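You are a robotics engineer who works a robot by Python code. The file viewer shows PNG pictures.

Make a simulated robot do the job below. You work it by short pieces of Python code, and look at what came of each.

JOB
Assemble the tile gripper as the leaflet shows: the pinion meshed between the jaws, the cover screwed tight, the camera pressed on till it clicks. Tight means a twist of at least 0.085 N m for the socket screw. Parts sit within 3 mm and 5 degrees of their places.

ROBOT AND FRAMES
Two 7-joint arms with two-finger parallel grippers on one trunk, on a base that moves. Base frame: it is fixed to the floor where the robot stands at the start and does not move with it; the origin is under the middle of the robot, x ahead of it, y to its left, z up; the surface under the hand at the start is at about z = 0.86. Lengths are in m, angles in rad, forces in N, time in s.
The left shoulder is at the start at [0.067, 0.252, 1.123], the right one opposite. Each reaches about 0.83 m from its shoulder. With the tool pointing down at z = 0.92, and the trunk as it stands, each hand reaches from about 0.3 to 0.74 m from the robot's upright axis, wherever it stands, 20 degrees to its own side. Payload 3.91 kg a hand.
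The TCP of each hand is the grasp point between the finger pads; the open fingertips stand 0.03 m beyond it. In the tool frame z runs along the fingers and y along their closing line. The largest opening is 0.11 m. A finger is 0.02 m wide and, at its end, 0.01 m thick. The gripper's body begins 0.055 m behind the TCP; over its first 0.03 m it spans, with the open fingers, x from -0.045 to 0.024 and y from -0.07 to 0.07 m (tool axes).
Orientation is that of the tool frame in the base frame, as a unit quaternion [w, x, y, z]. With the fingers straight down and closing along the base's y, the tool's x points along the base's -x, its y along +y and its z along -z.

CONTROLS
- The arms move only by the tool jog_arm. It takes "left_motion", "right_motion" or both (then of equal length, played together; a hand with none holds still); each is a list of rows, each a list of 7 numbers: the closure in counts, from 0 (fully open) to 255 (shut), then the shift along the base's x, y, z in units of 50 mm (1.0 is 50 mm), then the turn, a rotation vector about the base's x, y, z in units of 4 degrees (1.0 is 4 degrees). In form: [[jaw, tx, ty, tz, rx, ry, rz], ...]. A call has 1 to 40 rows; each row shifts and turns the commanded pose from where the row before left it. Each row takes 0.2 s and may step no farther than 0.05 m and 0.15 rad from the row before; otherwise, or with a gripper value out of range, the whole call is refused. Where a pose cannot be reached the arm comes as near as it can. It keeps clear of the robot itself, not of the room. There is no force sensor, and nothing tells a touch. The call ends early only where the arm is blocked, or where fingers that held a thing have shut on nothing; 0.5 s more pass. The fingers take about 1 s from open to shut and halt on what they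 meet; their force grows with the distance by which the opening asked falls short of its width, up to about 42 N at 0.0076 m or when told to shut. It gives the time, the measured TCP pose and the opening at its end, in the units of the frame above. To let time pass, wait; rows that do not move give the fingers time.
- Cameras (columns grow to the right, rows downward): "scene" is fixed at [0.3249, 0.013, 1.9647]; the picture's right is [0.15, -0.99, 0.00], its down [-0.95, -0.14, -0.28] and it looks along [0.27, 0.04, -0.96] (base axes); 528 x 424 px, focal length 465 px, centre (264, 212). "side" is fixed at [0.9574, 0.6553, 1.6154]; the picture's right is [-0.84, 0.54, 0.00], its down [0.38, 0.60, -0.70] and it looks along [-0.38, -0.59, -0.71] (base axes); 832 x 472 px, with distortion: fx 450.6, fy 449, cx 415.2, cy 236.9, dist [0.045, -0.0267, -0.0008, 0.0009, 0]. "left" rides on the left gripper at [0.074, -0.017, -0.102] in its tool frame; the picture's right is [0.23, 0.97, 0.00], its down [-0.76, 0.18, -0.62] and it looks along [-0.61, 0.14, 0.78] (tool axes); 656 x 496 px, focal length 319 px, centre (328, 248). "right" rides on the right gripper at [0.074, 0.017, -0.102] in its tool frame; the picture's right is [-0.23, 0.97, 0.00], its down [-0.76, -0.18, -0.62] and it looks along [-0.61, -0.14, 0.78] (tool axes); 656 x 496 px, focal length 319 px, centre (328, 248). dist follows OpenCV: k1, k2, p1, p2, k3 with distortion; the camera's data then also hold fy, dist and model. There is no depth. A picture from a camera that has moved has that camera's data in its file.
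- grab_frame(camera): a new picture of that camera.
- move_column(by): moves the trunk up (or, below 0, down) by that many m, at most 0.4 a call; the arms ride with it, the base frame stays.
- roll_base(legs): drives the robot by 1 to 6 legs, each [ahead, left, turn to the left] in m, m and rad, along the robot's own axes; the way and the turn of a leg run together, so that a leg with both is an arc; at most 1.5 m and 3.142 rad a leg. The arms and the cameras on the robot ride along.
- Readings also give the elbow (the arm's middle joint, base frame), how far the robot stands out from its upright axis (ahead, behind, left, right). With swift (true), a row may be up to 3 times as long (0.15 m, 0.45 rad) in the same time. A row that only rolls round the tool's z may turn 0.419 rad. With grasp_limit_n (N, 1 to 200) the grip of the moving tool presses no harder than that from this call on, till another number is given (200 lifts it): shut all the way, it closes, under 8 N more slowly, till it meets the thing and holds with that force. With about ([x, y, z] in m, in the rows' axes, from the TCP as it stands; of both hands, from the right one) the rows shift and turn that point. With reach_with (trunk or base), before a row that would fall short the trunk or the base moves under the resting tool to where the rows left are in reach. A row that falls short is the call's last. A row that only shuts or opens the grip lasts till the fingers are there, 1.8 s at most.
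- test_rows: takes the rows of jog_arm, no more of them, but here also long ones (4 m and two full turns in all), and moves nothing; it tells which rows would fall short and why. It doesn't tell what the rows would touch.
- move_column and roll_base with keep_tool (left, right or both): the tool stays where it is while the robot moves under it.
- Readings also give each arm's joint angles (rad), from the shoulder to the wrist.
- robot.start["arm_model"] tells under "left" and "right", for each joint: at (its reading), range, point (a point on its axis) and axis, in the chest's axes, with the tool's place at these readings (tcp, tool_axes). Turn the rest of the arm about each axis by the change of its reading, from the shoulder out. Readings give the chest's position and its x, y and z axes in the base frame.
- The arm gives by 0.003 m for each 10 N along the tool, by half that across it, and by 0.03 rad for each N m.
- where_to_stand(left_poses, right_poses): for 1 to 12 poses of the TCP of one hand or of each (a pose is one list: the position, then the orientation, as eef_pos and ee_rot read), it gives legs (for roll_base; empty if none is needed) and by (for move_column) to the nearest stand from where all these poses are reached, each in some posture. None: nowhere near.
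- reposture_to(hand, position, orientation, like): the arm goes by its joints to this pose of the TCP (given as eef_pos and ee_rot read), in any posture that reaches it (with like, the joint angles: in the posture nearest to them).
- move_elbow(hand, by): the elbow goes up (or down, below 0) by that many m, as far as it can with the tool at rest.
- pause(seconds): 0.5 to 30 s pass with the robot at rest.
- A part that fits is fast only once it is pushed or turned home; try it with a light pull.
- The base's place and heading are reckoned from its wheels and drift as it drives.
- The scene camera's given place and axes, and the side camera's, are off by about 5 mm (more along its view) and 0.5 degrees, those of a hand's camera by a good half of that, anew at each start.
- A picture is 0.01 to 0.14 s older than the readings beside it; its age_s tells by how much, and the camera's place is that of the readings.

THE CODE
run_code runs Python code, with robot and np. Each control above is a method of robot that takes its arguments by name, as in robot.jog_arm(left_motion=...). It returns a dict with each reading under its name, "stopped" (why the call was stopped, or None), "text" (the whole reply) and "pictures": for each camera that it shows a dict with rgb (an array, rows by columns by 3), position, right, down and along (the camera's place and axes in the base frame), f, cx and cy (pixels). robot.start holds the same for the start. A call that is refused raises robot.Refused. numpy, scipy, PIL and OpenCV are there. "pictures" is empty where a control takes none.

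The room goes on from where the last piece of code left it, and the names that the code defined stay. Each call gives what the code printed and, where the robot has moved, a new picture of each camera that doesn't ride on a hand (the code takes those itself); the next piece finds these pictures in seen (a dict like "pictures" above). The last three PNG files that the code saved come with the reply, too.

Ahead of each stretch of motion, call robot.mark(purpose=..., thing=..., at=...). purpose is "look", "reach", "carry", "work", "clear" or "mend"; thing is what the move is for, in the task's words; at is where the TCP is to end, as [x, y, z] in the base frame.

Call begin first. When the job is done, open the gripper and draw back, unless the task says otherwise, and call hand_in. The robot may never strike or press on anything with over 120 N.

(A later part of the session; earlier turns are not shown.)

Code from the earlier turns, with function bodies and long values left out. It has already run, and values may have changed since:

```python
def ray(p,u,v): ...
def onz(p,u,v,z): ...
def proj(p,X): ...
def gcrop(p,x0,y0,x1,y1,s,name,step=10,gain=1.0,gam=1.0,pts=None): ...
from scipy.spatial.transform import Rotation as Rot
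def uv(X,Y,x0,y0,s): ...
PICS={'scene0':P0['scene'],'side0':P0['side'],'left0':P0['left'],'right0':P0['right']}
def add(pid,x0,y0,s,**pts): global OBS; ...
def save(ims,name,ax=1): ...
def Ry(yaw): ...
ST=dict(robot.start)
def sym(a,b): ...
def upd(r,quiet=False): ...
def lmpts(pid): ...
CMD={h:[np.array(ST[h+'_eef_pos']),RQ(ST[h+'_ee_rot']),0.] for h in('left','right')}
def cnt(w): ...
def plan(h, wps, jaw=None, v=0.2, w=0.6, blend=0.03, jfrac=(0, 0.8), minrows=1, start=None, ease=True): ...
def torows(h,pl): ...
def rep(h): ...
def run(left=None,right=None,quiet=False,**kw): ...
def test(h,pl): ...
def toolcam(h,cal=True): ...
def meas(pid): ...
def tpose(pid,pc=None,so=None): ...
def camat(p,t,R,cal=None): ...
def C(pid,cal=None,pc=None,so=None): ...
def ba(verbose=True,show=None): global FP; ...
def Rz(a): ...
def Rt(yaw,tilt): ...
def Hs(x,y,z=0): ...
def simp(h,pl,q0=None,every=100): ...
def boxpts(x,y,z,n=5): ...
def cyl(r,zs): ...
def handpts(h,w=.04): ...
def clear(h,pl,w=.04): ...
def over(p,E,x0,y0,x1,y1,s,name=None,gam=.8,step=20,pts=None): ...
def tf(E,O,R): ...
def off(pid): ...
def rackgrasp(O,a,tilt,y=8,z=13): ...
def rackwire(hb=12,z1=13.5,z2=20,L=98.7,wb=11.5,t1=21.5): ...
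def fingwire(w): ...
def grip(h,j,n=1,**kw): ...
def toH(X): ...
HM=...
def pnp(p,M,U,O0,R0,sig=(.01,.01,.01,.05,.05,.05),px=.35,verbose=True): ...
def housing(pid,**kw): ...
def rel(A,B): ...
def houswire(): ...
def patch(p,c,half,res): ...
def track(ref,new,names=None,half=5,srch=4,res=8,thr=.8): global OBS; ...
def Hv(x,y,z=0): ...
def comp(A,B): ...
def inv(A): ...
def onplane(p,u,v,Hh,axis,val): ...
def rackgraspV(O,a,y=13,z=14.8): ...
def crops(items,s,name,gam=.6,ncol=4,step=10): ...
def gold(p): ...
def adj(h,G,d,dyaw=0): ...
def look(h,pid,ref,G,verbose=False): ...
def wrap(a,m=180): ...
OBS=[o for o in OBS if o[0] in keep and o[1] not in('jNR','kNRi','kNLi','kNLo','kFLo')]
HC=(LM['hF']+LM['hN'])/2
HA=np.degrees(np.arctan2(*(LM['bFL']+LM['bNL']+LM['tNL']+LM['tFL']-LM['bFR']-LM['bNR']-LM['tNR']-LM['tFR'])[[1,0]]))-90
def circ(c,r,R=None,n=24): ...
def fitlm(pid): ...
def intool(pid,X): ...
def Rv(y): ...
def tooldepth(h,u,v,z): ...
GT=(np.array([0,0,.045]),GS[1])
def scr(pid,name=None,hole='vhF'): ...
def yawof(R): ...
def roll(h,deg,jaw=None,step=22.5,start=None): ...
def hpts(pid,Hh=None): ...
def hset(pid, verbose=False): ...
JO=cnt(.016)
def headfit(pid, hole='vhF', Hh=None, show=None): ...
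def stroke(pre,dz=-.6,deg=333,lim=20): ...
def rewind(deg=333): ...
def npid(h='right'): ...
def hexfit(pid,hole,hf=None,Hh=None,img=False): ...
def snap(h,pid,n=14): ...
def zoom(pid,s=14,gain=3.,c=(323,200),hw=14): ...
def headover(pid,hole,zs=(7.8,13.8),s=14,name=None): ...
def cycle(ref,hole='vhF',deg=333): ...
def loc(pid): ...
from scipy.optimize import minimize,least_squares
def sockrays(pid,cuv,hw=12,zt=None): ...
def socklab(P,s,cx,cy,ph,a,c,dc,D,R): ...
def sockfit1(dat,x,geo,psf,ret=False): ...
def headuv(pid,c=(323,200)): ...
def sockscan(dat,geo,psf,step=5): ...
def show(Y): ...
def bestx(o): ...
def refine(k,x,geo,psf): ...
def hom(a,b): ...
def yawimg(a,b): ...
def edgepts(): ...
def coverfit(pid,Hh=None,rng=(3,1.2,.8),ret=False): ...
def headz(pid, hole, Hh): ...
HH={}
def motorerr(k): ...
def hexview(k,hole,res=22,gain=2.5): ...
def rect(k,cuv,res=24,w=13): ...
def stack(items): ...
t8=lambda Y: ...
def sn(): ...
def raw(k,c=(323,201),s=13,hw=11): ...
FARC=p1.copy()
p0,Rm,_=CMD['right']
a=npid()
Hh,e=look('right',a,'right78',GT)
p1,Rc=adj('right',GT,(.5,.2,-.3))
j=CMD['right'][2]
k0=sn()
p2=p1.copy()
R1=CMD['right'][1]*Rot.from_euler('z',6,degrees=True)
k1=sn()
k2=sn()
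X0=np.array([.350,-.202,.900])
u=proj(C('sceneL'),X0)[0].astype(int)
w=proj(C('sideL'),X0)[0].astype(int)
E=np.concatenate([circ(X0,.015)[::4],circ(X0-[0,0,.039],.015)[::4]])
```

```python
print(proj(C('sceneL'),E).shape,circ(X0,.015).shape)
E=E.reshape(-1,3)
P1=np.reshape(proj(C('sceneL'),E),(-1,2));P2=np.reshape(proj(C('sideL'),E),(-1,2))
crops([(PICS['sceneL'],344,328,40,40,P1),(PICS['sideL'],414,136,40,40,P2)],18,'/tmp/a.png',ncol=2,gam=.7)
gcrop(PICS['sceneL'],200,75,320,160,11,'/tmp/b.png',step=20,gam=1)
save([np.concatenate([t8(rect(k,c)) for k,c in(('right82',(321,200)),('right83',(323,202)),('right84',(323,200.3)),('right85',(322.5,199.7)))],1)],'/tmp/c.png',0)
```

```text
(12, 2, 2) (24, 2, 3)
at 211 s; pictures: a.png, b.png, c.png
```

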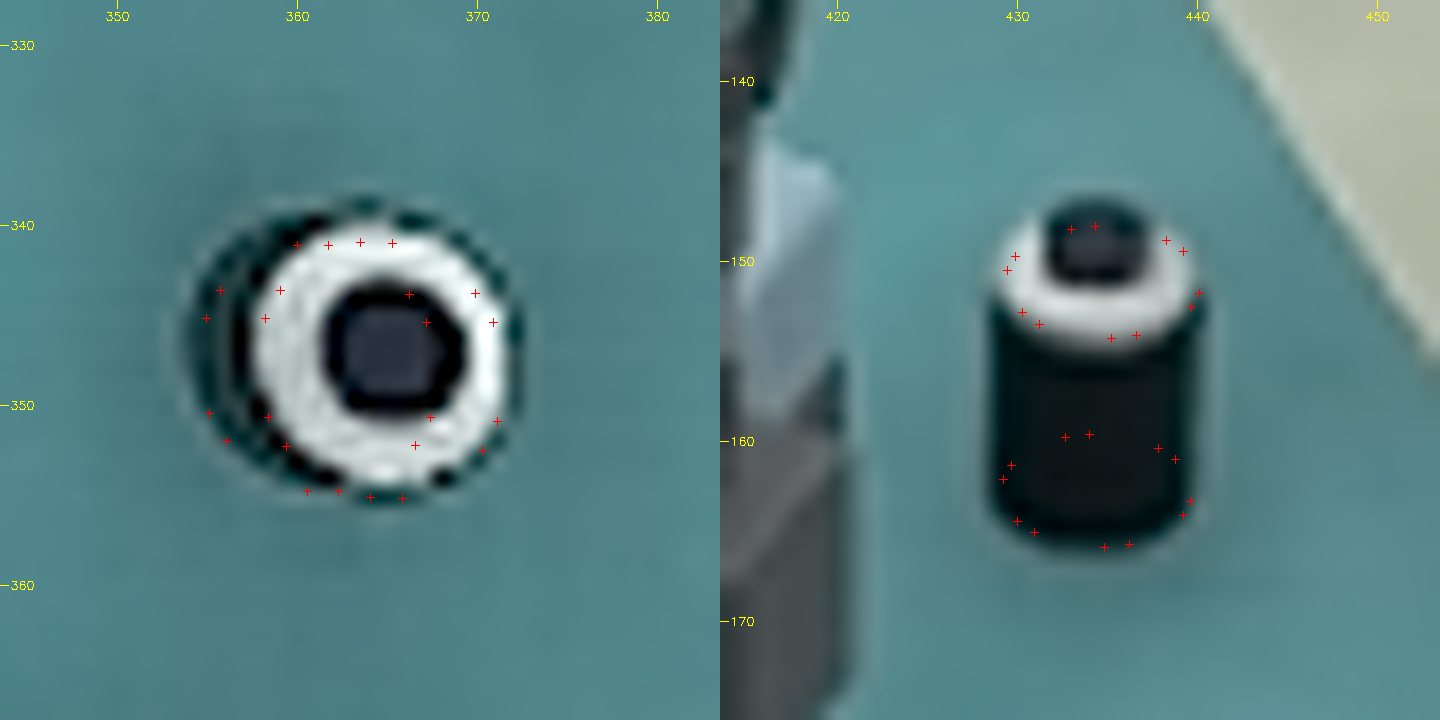

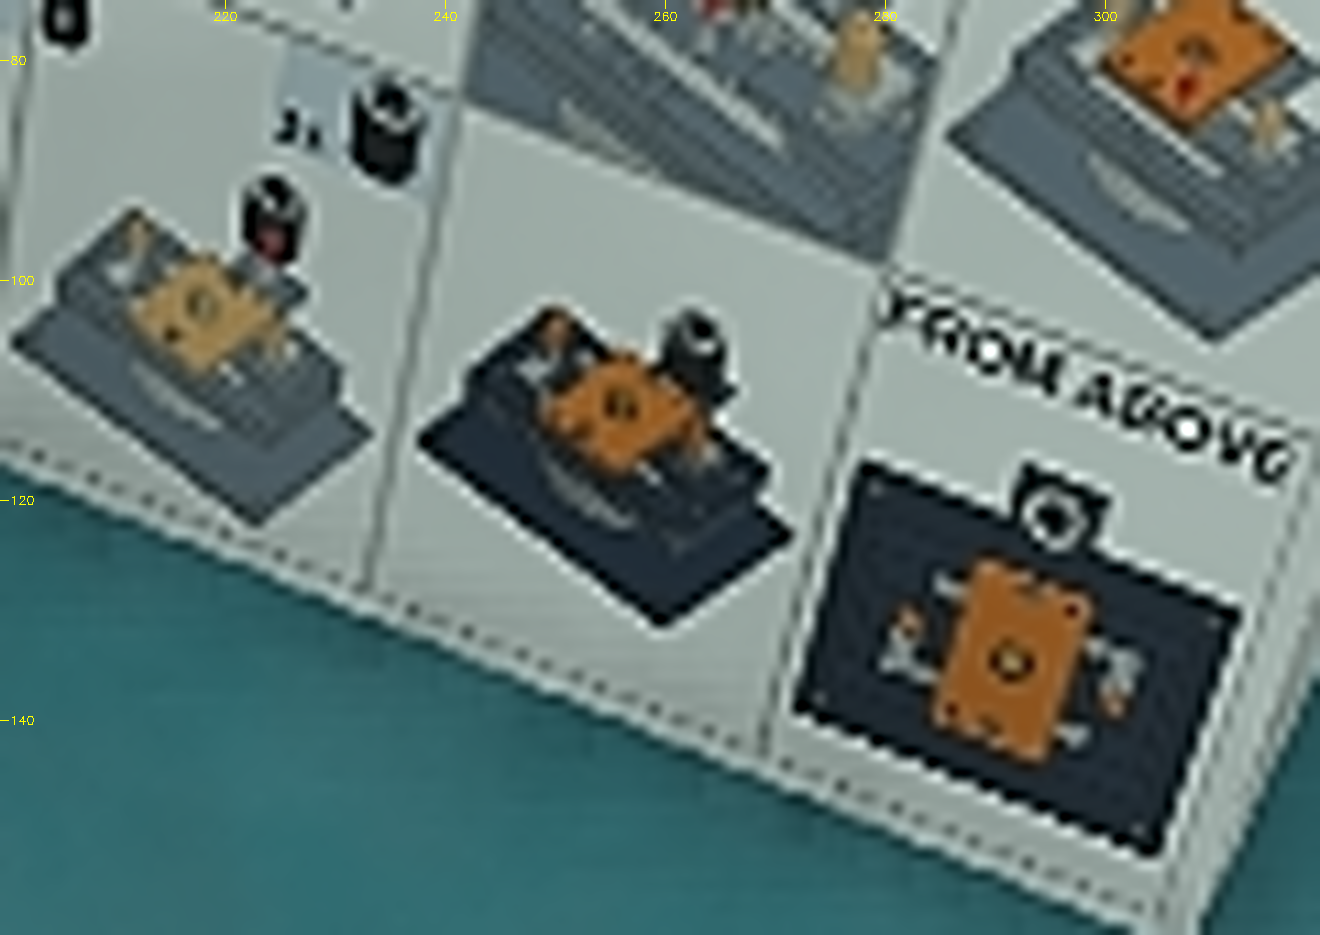

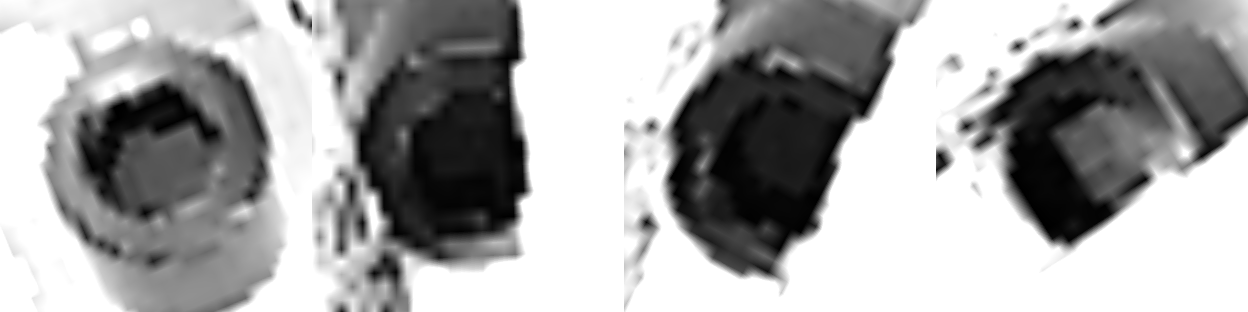

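```python
p0,Rc,_=CMD['right'];CP=np.array([.3525,-.2017])
pA=np.r_[CP,.958]
pl=plan('right',[(p0+[0,0,.03],Rc,.08),(p0+[-.008,-.006,.056],Rc,.1),(np.array([.47,-.105,1.028]),Rc,.16),(np.r_[CP+[.012,.01],.99],Rc,.2),(pA,Rc,.1)],jaw=cnt(.06),jfrac=(.3,.8),start=(p0,Rc,JO))
n=len(pl);wts=np.r_[0,.3,.7,np.ones(n-6),.7,.4,.1];ang=np.cumsum(wts)/wts.sum()*224.6
pl=[(j,p,Rz(a)*Rc) for (j,p,_),a in zip(pl,ang)];print(n,np.diff(ang).max(),yawof(pl[-1][2]))
for j,p,R in pl[:9]: print(np.round(toH(p-[0,0,.03]),1))
r=test('right',pl);simp('right',pl,every=5)
if 'every row' in r['text']:
    robot.mark(purpose='clear',thing='socket screw (far)',at=[float(x) for x in p0])
    grip('right',JO);k0=sn()
    robot.mark(purpose='reach',thing='camera',at=[float(x) for x in np.r_[CP,.905]])
    run(right=pl,swift=True);k1=sn()
    gcrop(PICS[k1],170,40,490,280,4,'/tmp/a.png',step=20,gam=.6)
    save([np.concatenate([raw('right85'),raw(k0)],1)],'/tmp/b.png',0)
```

```text
15 20.053571428571445 -15.400000000000002
[-0.2 36.2 14. ]
[-0.2 36.2 24.5]
[ 1.4 35.  40.1]
[ 7.9 30.2 54.3]
[22.8 19.7 63.4]
[44.4  4.6 66.7]
[ 68.9 -12.4  67.5]
[ 94.5 -30.2  66. ]
[121.8 -49.4  60.5]
15 every row is in reach
4 [ 0.543 -0.044  1.023] [ 2.45  0.3  -1.89  1.45 -1.17  1.44  1.06] 0.0 elbow [ 0.37 -0.3   1.24] wrist [ 0.543 -0.044  1.213]
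9 [ 0.423 -0.144  1.011] [ 2.42  0.75 -1.75  2.08 -1.31  1.51 -0.45] 0.0 elbow [ 0.31 -0.43  1.21] wrist [ 0.423 -0.144  1.201]
14 [ 0.352 -0.202  0.958] [ 2.31  1.02 -1.76  2.4  -1.46  1.49 -1.52] 0.0 elbow [ 0.26 -0.49  1.17] wrist [ 0.352 -0.202  1.148]
right t 211.2 pos [565.6 -26.4 970. ] -cmd [0.7 0.1 1. ] rot err mrad [3.7 2.5 2.7] w 0.0164 q [2.421, 0.187, -2.039, 1.328, -1.11, 1.297, 2.033] chest [0.0472, 0.026, 1.1342]
right86 120 [ 0.65 -0.14  0.78] [4.6 2.  1.1] [3.2 1.  2. ]
right t 214.7 pos [ 353.3 -203.1  958.4] -cmd [ 0.8 -1.4  0.4] rot err mrad [ 6.2  1.2 -2. ] w 0.0591 q [2.325, 1.025, -1.766, 2.393, -1.454, 1.489, -1.522] chest [0.047, 0.0263, 1.1322]
right87 -15 [ 0.42 -1.19  0.48] [ 5.2 -0.2 -3. ] [ 4.1 -1.5 -4.2]
at 215 s; pictures: scene, side, a.png, b.png
```

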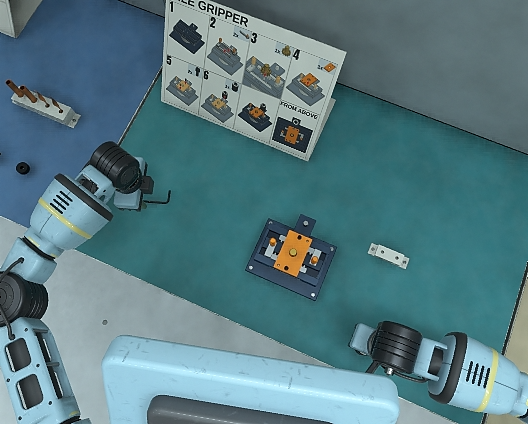

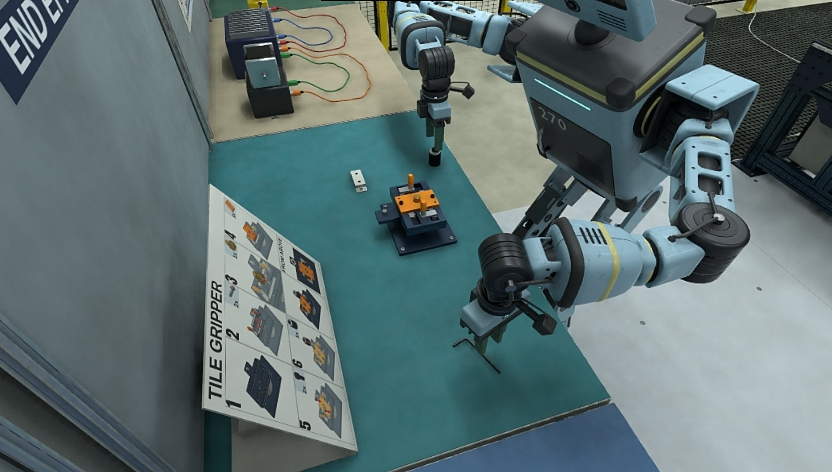

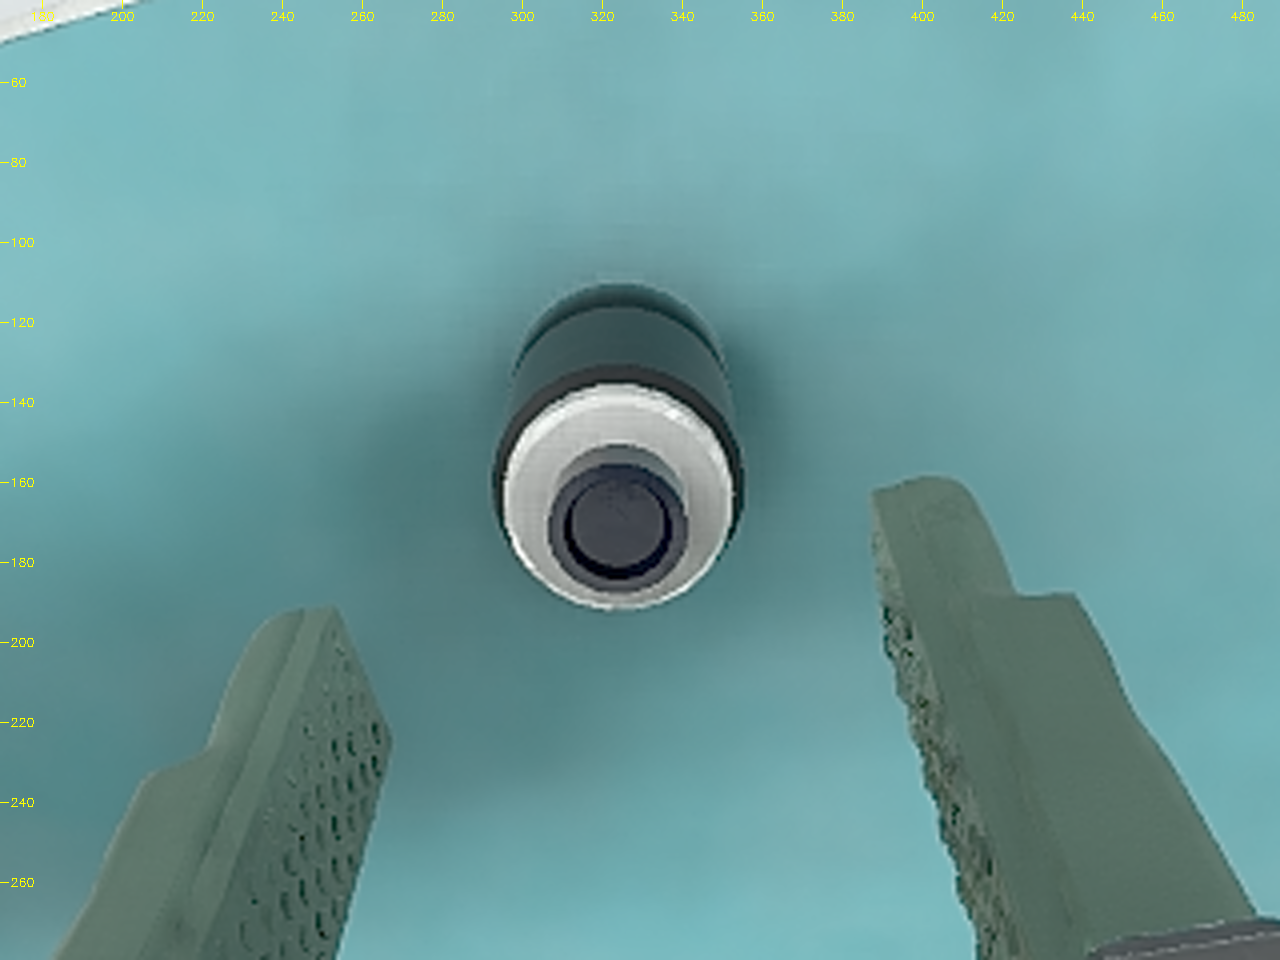

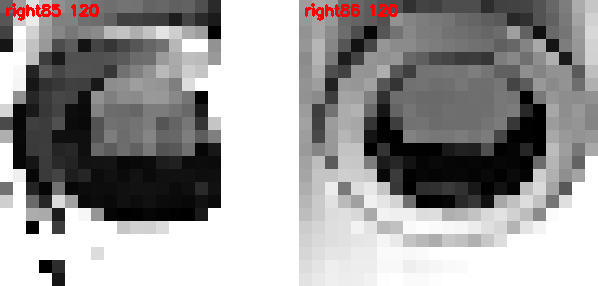

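```python
p=C('right87')
def cfit(p,pts,z):
    X=np.array([onz(p,*q,z) for q in pts])[:,:2]*1000
    f=least_squares(lambda x:np.hypot(*(X-x[:2]).T)-x[2],np.r_[X.mean(0),15]);return np.round(f.x,2)
U=lambda *a:[uv(X,Y,170,40,4) for X,Y in a]
for z in(.896,.9,.904): print(z,'ring',cfit(p,U((503,497),(735,497),(619,610),(619,390)),z),'body',cfit(p,U((492,487),(746,487),(619,365)),z-.003),'lens',cfit(p,U((548,528),(688,528),(618,463),(618,594)),z+.008))
print('foot',cfit(p,U((620,283),(550,308),(690,309),(521,350),(720,350)),.861))
o1,d1=ray(C('sceneL'),*uv(380,353,344,328,18));o2,d2=ray(C('sideL'),*uv(1097-720,278,414,136,18));o3,d3=ray(p,*uv(619,505,170,40,4))
A=sum(np.eye(3)-np.outer(d,d)/(d@d) for d in(d1,d2,d3));b=sum((np.eye(3)-np.outer(d,d)/(d@d))@o for o,d in((o1,d1),(o2,d2),(o3,d3)));print(np.linalg.solve(A,b),tpose('right87')[0])
snap('scene','sceneM');snap('side','sideM')
crops([(PICS['sceneM'],240,205,100,100),(PICS['sideM'],365,163,100,100)],7,'/tmp/a.png',ncol=2,gam=.7,step=20)
```

```text
0.896 ring [ 353.62 -202.56   15.7 ] body [ 353.13 -202.3    17.34] lens [ 353.42 -202.55    9.13]
0.9 ring [ 352.07 -201.67   15.31] body [ 351.62 -201.44   16.92] lens [ 351.79 -201.61    8.9 ]
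0.904 ring [ 350.52 -200.78   14.92] body [ 350.11 -200.58   16.5 ] lens [ 350.16 -200.68    8.66]
foot [ 351.32 -201.26   16.64]
[ 0.35160138 -0.20137864  0.90147006] [ 0.35292101 -0.20288998  0.95847606]
at 215 s; pictures: a.png
```

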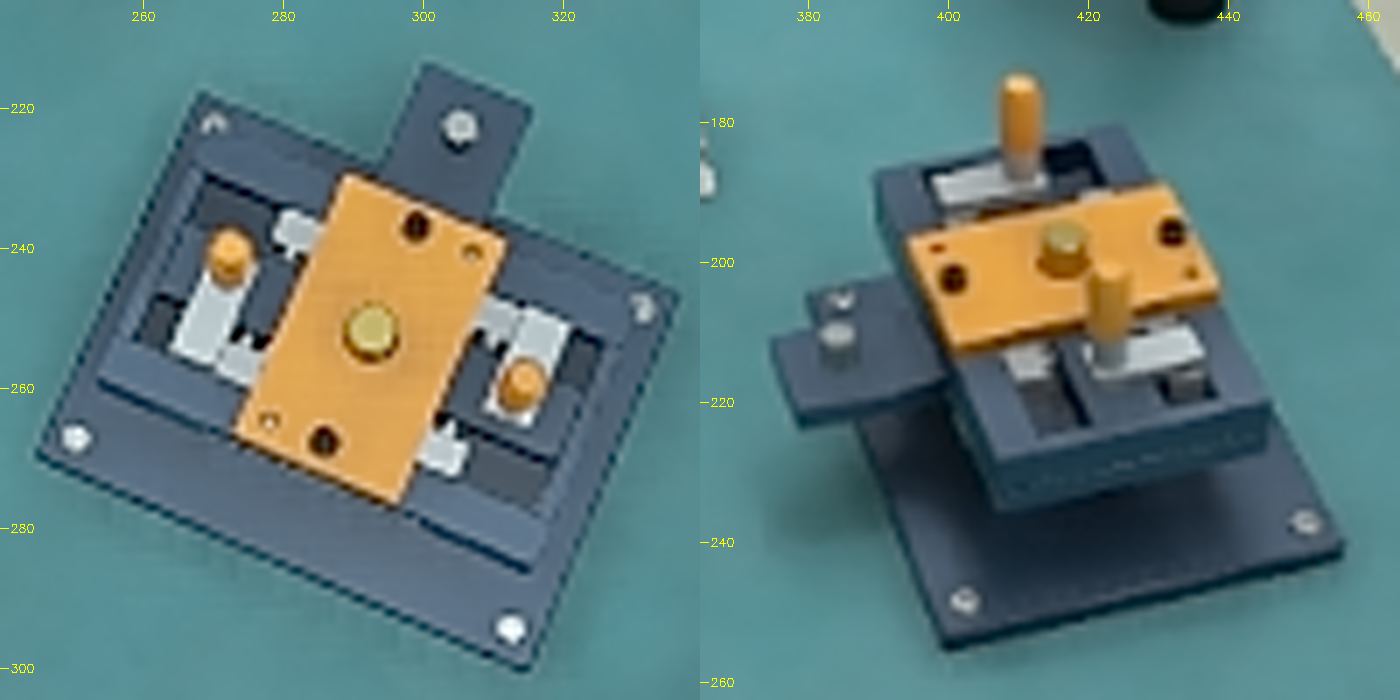

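```python
p0,Rc,j=CMD['right'];pG=np.array([.3513,-.2008,.9035])
robot.mark(purpose='reach',thing='camera',at=[float(x) for x in pG])
pl=plan('right',[(pG,Rc,.07)],jaw=cnt(.05));r=test('right',pl)
if 'every row' in r['text']:
    run(right=pl+[(255,pG,Rc)],grasp_limit_n=32);kG=sn()
    gcrop(PICS[kG],170,80,490,320,4,'/tmp/a.png',step=20,gam=.6)
```

```text
6 every row is in reach
right t 217.1 pos [ 352.7 -199.7  904.1] -cmd [1.4 1.1 0.6] rot err mrad [ 6.2  1.2 -2. ] w 0.0326 q [2.194, 1.011, -1.831, 2.393, -1.627, 1.415, -1.496] chest [0.0469, 0.0263, 1.1322]
right88 -15 [1.21 0.48 0.73] [ 5.3  1.1 -3.7] [ 4.7  1.5 -3.4]
at 217 s; pictures: scene, side, a.png
```

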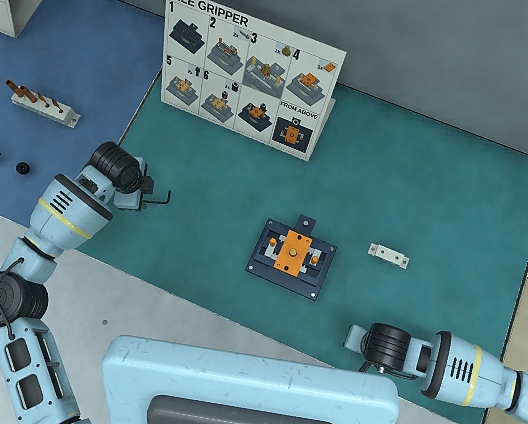

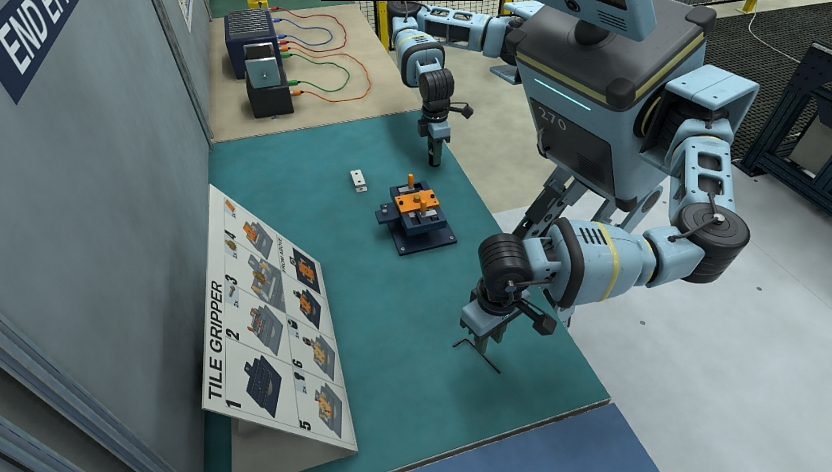

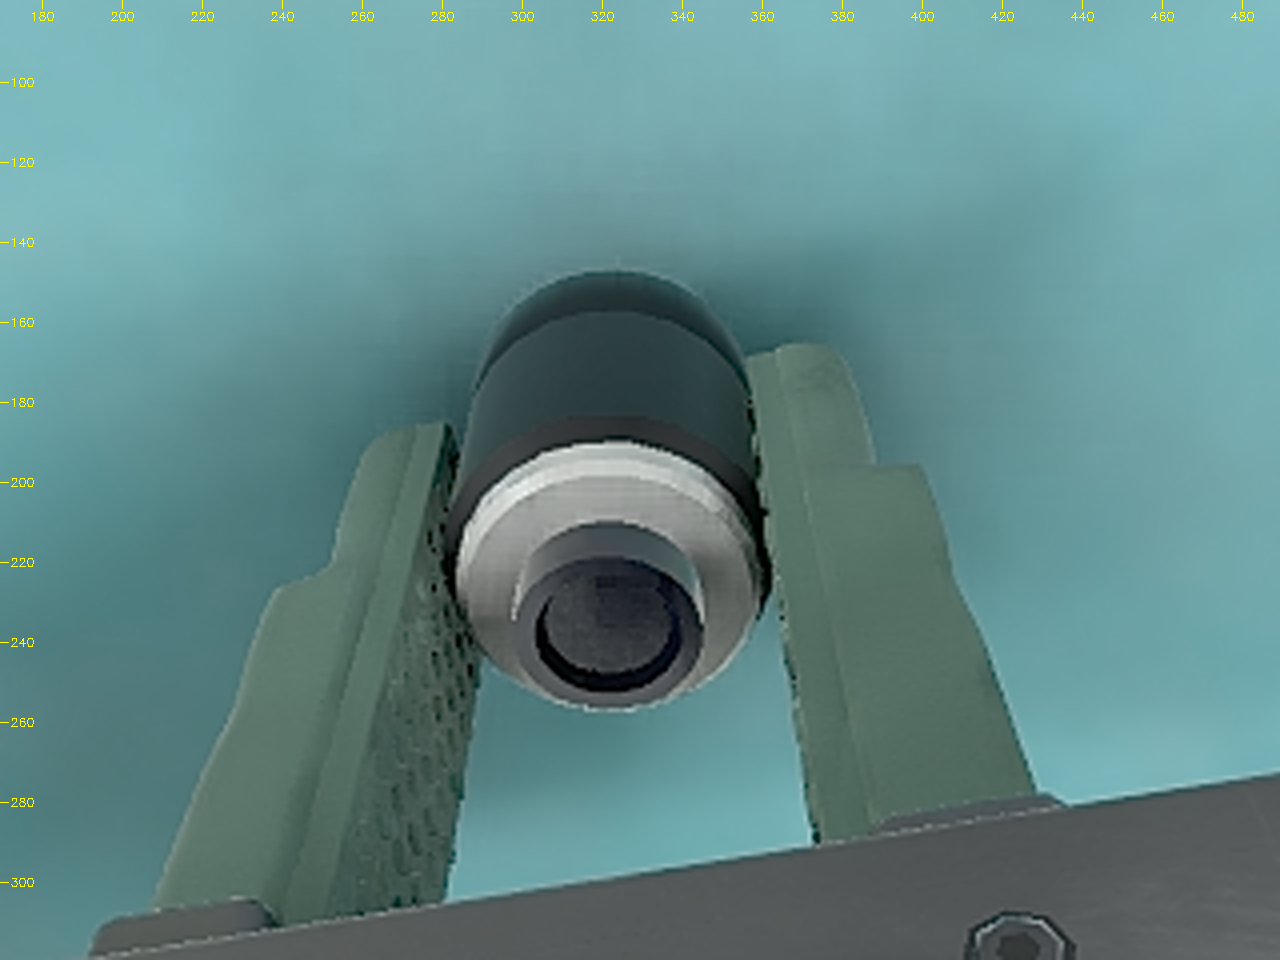

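```python
p=C(kG);U=lambda *a:[uv(X,Y,170,80,4) for X,Y in a]
for z in(.899,.901,.903): print(z,'ring',cfit(p,U((457,588),(762,588),(610,712),(610,473)),z),'lens',cfit(p,U((514,632),(704,632),(609,558),(609,707)),z+.008))
for z in(.860,.861,.862): print(z,'foot',cfit(p,U((615,271),(540,294),(690,294),(500,335),(730,335)),z))
print(tpose(kG)[0])
ft=cfit(p,U((457,588),(762,588),(610,712),(610,473)),.901)
TG=tpose(kG);GC=comp(inv(TG),(np.r_[ft[:2]/1000,.861],Rz(HA-90)));print(GC[0]*1000)
Hn=(HC+[-.001,.001,.0005],Rz(HA-90))
def tgt(x,y,z): return comp(comp(Hn,(np.array([x,y,z])/1000,Rot.identity())),inv(GC))
p0,Rc,_=CMD['right'];pT,RT=tgt(0,77.5,5)
pl=plan('right',[(p0+[.004,0,.035],Rc,.1),(tgt(215,-70,15)[0],Rc,.2),(tgt(120,58,26)[0],RT,.22),(tgt(20,77.5,24)[0],RT,.2),(tgt(0,77.5,15)[0],RT,.1),(pT,RT,.05)])
for j,q,R in pl: print(np.round(toH(q+R.apply(GC[0])),0),end=' ')
r=test('right',pl);clear('right',pl)
if 'every row' in r['text']:
    robot.mark(purpose='carry',thing='camera',at=[float(x) for x in tgt(0,77.5,-8)[0]])
    run(right=pl);kH=sn()
    gcrop(PICS[kH],140,0,500,290,4,'/tmp/a.png',step=20,gam=.6,pts=hpts(kH,Hn))
```

```text
0.899 ring [ 354.36 -201.33   15.  ] lens [ 353.04 -200.55    8.93]
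0.901 ring [ 353.15 -200.62   14.71] lens [ 351.75 -199.79    8.75]
0.903 ring [ 351.93 -199.91   14.43] lens [ 350.47 -199.04    8.57]
0.86 foot [ 351.89 -199.64   16.02]
0.861 foot [ 351.46 -199.39   15.9 ]
0.862 foot [ 351.03 -199.14   15.79]
[ 0.35251347 -0.20031812  0.90423309]
[-0.80325337 -0.32919783 43.23011801]
[ 225. -122.  -63.] [ 224. -119.  -49.] [ 222. -107.  -26.] [215. -85.  -4.] [200. -55.  13.] [178. -22.  20.] [152.  13.  23.] [123.  42.  25.] [90. 60. 26.] [53. 69. 25.] [22. 74. 22.] [ 5. 76. 15.] [-1. 76.  8.] [-1. 76.  5.] 14 every row is in reach
15 {'body': (207, 14, 'wall', 384), 'box': (195, 14, 'wall', 363), 'cam': (305, 14, 'wall', 473), 'wrist': (233, 14, 'wall', 351), 'fing': (177, 14, 'wall', 397)}
right t 220.2 pos [601.4 -35.  979.2] -cmd [-1.6  1.3  1. ] rot err mrad [0.9 0.  1.6] w 0.0326 q [2.211, 0.194, -1.698, 1.131, -1.389, 1.545, -1.946] chest [0.0463, 0.0262, 1.1327]
right89 -16 [-1.25  1.75  1.66] [ 0.  -0.9  0.3] [-0.8  1.1 -1.3]
at 220 s; pictures: scene, side, a.png
```

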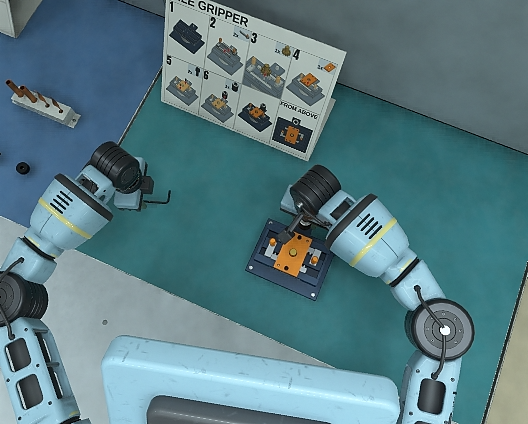

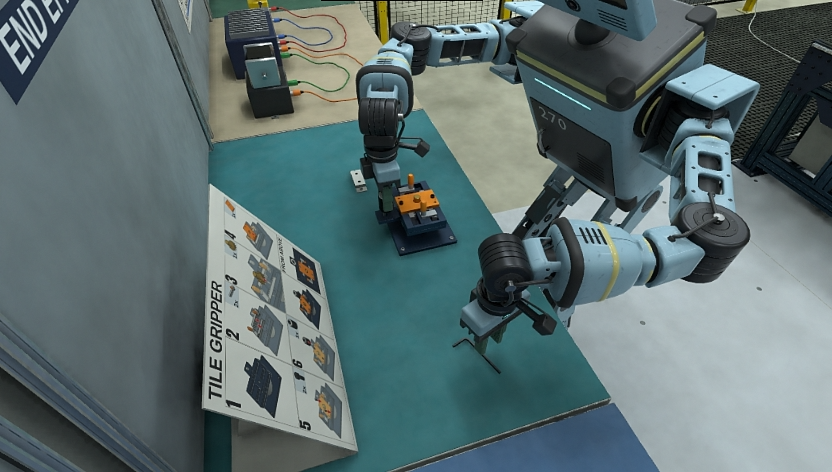

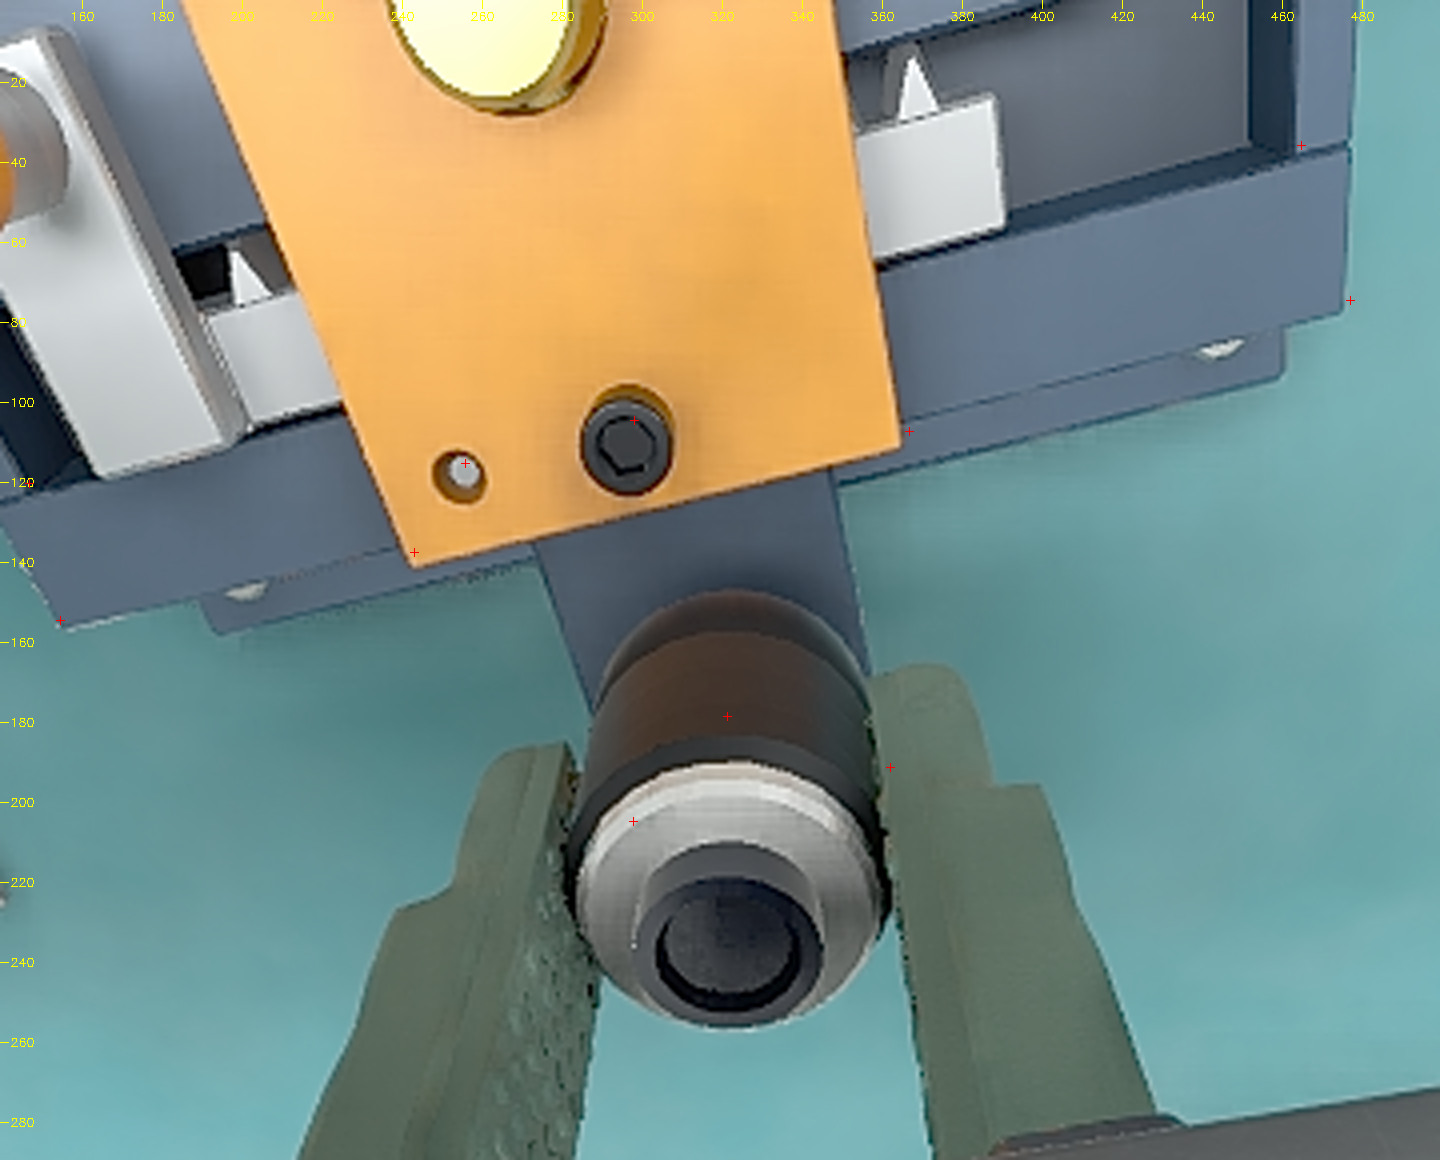

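```python
GC=comp(inv(TG),(np.array([.3521,-.2000,.861]),Rz(HA-90)));print(GC[0]*1000)
add(kH,140,0,4,vFR=(412,567),vFL=(901,447),vdF=(460,477),tFL=(1344,311),tFR=(62,631),iFL=(1296,156))
Hh=housing(kH,verbose=True);print(rel(Hh,comp(tpose(kH),GC)))
H2=coverfit(kH,Hh);print(rel(H2,comp(tpose(kH),GC)));HH[kH]=Hh
# where the peg is in the housing frame, from pictures that saw it
for k in sorted({o[0] for o in OBS if o[1]=='peg' and o[0].startswith('right')}):
    if sum(o[0]==k and o[1] in HM for o in OBS)>=7:
        H=housing(k,verbose=False);o=[o for o in OBS if o[0]==k and o[1]=='peg'][0];X=onz(C(k),o[2],o[3],(H[0]+H[1].apply([0,.0775,-.0022]))[2]);print(k,np.round(H[1].inv().apply(X-H[0])*1000,1),end='; ')
save([hexview(kH,'vhF',gain=1.5)],'/tmp/b.png',0)
```

```text
[ 3.74842797e-01 -1.46041150e-02  4.32346138e+01]
pnp res [-0.3, -0.3, 0.5, -0.8, 0.1, 0.2, 0.2, 0.1, -0.1, 0.3, -0.5, 0.3] d [-0.2 -0.3  1.   6.4  0.6  4.9]
(array([-2.38, 73.57,  6.33]), array([ 0.18, -0.33, -0.26]))
(array([-2.67, 73.19,  6.96]), array([ 0.16, -0.32, -0.11]))
right1 [ 0.1 77.6 -2.2]; right11 [ 0.  77.6 -2.2]; right25 [-0.  77.3 -2.2]; right34 [ 0.8 77.8 -2.2]; right35 [ 1.  77.9 -2.2]; right40 [-0.1 77.5 -2.2]; right41 [ 0.4 77.4 -2.2]; right43 [ 0.5 77.4 -2.2]; right50 [ 0.5 77.4 -2.2]; right51 [ 0.5 77.4 -2.2]; right55 [ 0.4 77.4 -2.2]; right56 [ 0.6 77.3 -2.2]; right57 [ 0.6 77.3 -2.2]; right58 [ 0.5 77.3 -2.2]; right6 [ 0.1 77.7 -2.2]; right60 [ 0.4 77.2 -2.2]; right61 [ 0.3 77.2 -2.2]; right62 [ 0.5 77.2 -2.2]; right63 [ 0.4 77.2 -2.2]; right70 [ 0.2 77.3 -2.2];
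at 220 s; pictures: b.png
```

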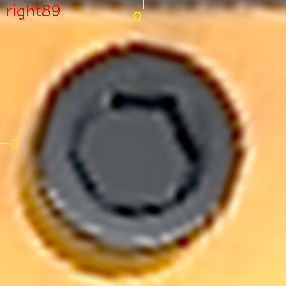

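```python
p1,Rc=adj('right',GC,(1.7,2.9,-6.0))
robot.mark(purpose='carry',thing='camera',at=[float(x) for x in p1-[0,0,.008]])
run(right=plan('right',[(p1,Rc,.02)],ease=False));k=npid();Hh,e=look('right',k,kH,GC);print(rel(coverfit(k,Hh),comp(tpose(k),GC)),np.round(off(k)[0]*1000,1))
gcrop(PICS[k],220,80,420,270,5,'/tmp/a.png',step=20,gam=.6)
```

```text
right t 221.0 pos [606.2 -36.5 971.9] -cmd [ 0.9  2.3 -0.3] rot err mrad [1.1 2.  1.7] w 0.0326 q [2.199, 0.192, -1.703, 1.115, -1.396, 1.536, -1.963] chest [0.0462, 0.0262, 1.1327]
track {'vFR': 0.96, 'vFL': 0.92, 'vdF': 0.98, 'tFL': 0.98, 'tFR': 0.82, 'iFL': 0.97}
(array([-0.31, 78.28, -0.31]), array([ 0.02, -0.23, -0.33]))
(array([-0.62, 78.01,  0.19]), array([ 0.01, -0.22, -0.06])) [0.9 1.6 0.3]
at 221 s; pictures: scene, side, a.png
```

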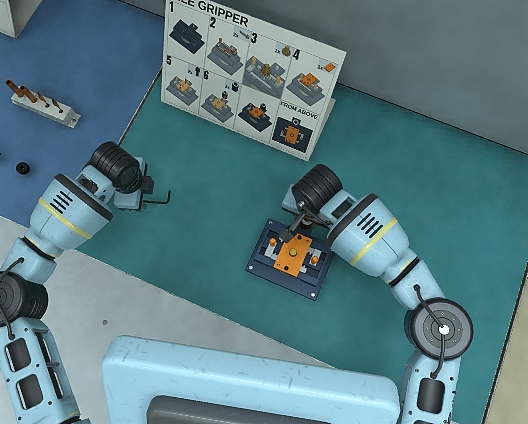

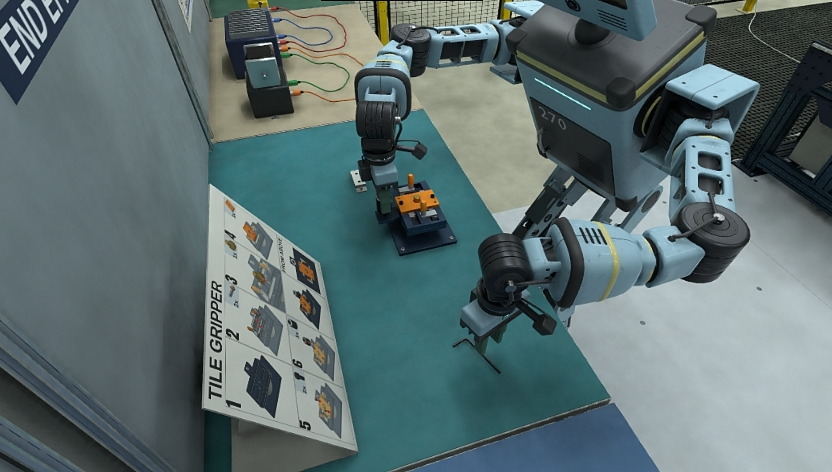

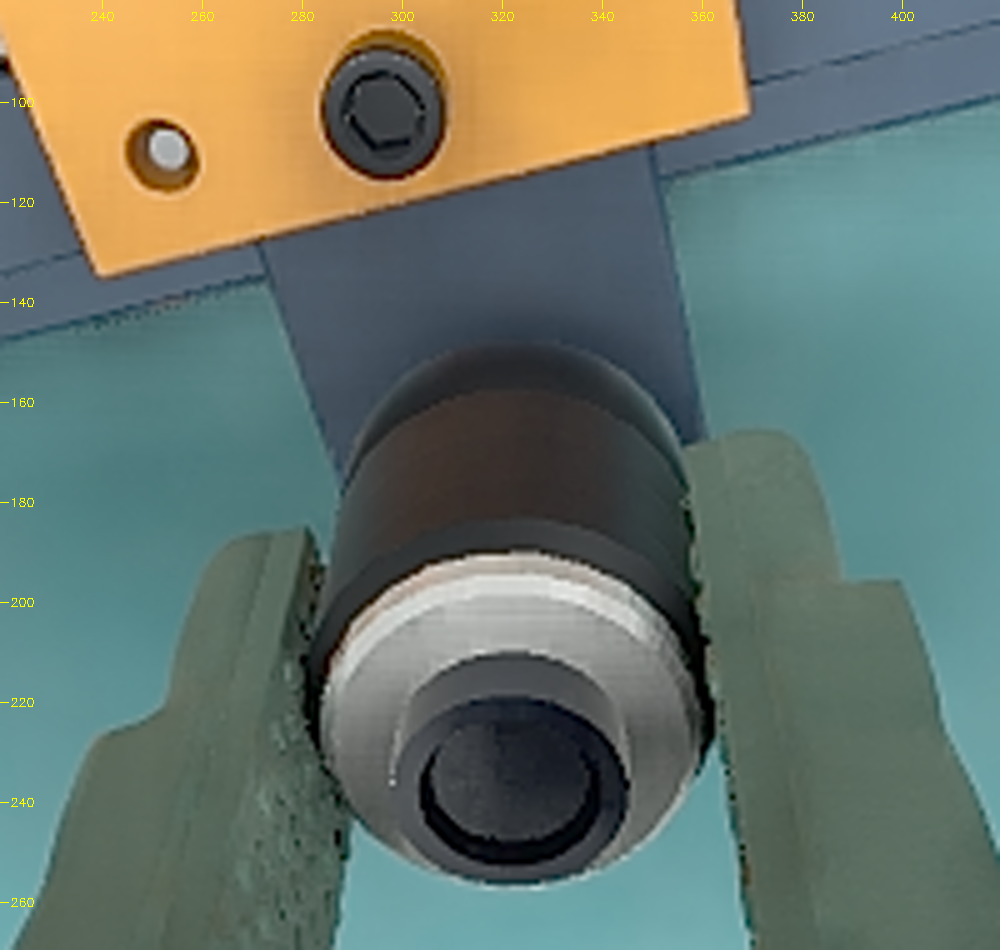

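```python
p1,Rc=adj('right',GC,(.5,-.3,-1.2));p2=p1-[0,0,.0062]
robot.mark(purpose='carry',thing='camera',at=[float(x) for x in p2])
run(right=plan('right',[(p1,Rc,.008),(p2,Rc,.009)],ease=False));k=npid();Hh,e=look('right',k,kH,GC);print(k,rel(coverfit(k,Hh),comp(tpose(k),GC)),np.round(off(k)[0]*1000,1))
gcrop(PICS[k],220,80,420,270,5,'/tmp/a.png',step=20,gam=.6)
```

```text
right t 222.2 pos [605.1 -38.8 965.1] -cmd [0.2 0.4 0.3] rot err mrad [ 0.6 -1.9 -2.3] w 0.0326 q [2.189, 0.199, -1.705, 1.126, -1.401, 1.524, -1.96] chest [0.0462, 0.0264, 1.1327]
track {'vFR': 0.98, 'vFL': 0.98, 'vdF': 0.98, 'tFL': 0.98, 'tFR': 0.84, 'iFL': 0.97}
(array([ 0.37, 77.58, -7.09]), array([ 0.12, -0.15, -0.32]))
right91 (array([ 0.11, 77.32, -6.61]), array([ 0.11, -0.14, -0.04])) [0.5 0.9 0.8]
at 222 s; pictures: scene, side, a.png
```

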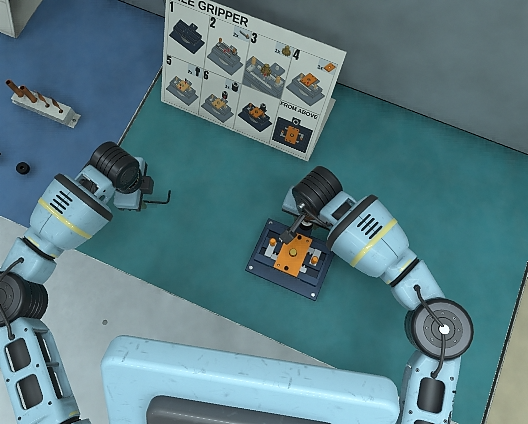

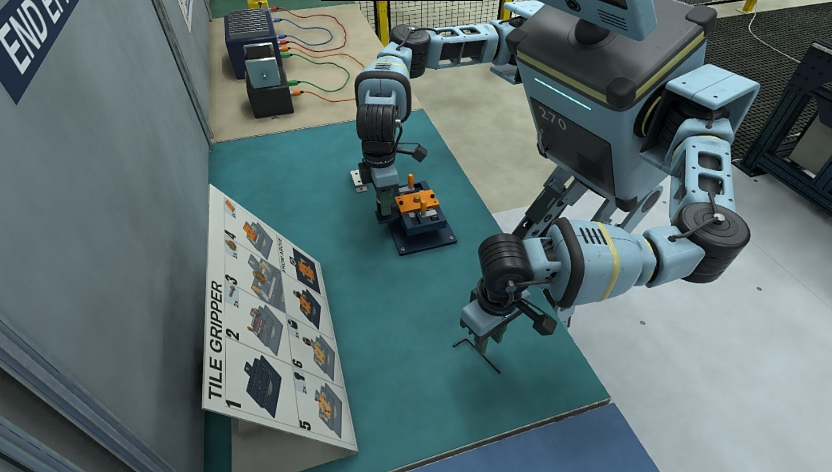

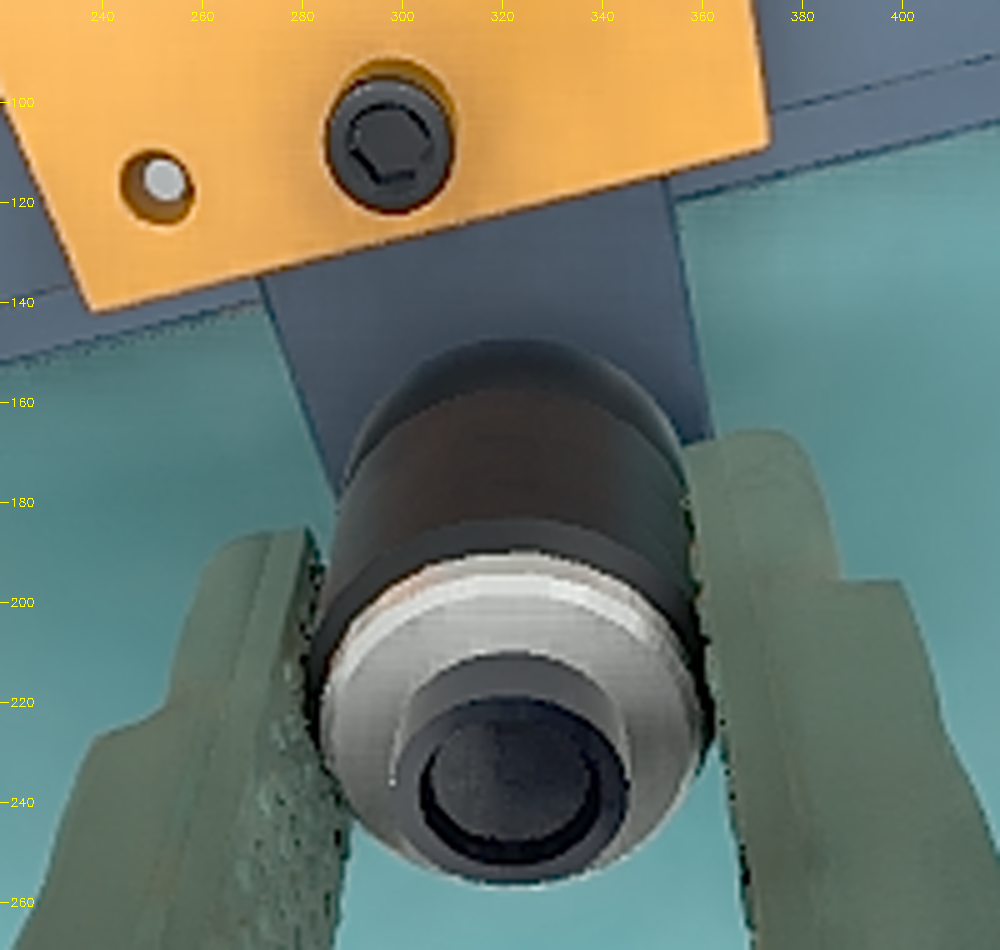

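```python
p0,Rc,_=CMD['right']
robot.mark(purpose='work',thing='camera',at=[float(x) for x in p0-[0,0,.0075]])
for dz in(.0115,.0175):
    run(right=plan('right',[(p0-[0,0,dz],Rc,.012)],ease=False));k=npid();Hh,e=look('right',k,kH,GC);print(k,np.round(off(k)[0]*1000,1))
    if ST['stopped']: break
gcrop(PICS[k],220,80,420,270,5,'/tmp/a.png',step=20,gam=.6)
snap('side','sideN');crops([(PICS['sideM'],365,180,60,60),(PICS['sideN'],365,180,60,60)],12,'/tmp/b.png',ncol=2,gam=.6,step=10)
```

```text
right t 223.5 pos [604.7 -36.5 958.6] -cmd [-0.2  2.7  5.3] rot err mrad [-1.1  0.3 -0.3] w 0.0326 q [2.178, 0.195, -1.709, 1.122, -1.41, 1.517, -1.958] chest [0.0456, 0.0271, 1.1339]
track {'vFR': 0.96, 'vFL': 0.92, 'vdF': 0.98, 'tFL': 0.98, 'tFR': 0.87, 'iFL': 0.96}
(array([ 7.000e-02,  7.756e+01, -1.314e+01]), array([ 0.12, -0.37, -0.36]))
right92 [-0.3  2.4  6.3]
right t 224.3 pos [604.7 -36.5 958.6] -cmd [-0.2  2.7 11.3] rot err mrad [-1.1  0.3 -2.3] w 0.0326 q [2.176, 0.194, -1.709, 1.119, -1.412, 1.517, -1.96] chest [0.0461, 0.0267, 1.1336]
track {'vFR': 0.96, 'vFL': 0.92, 'vdF': 0.98, 'tFL': 0.98, 'tFR': 0.86, 'iFL': 0.96}
(array([ 3.000e-02,  7.760e+01, -1.319e+01]), array([ 0.15, -0.34, -0.35]))
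right93 [-0.3  2.4 12.3]
at 224 s; pictures: scene, side, a.png, b.png
```

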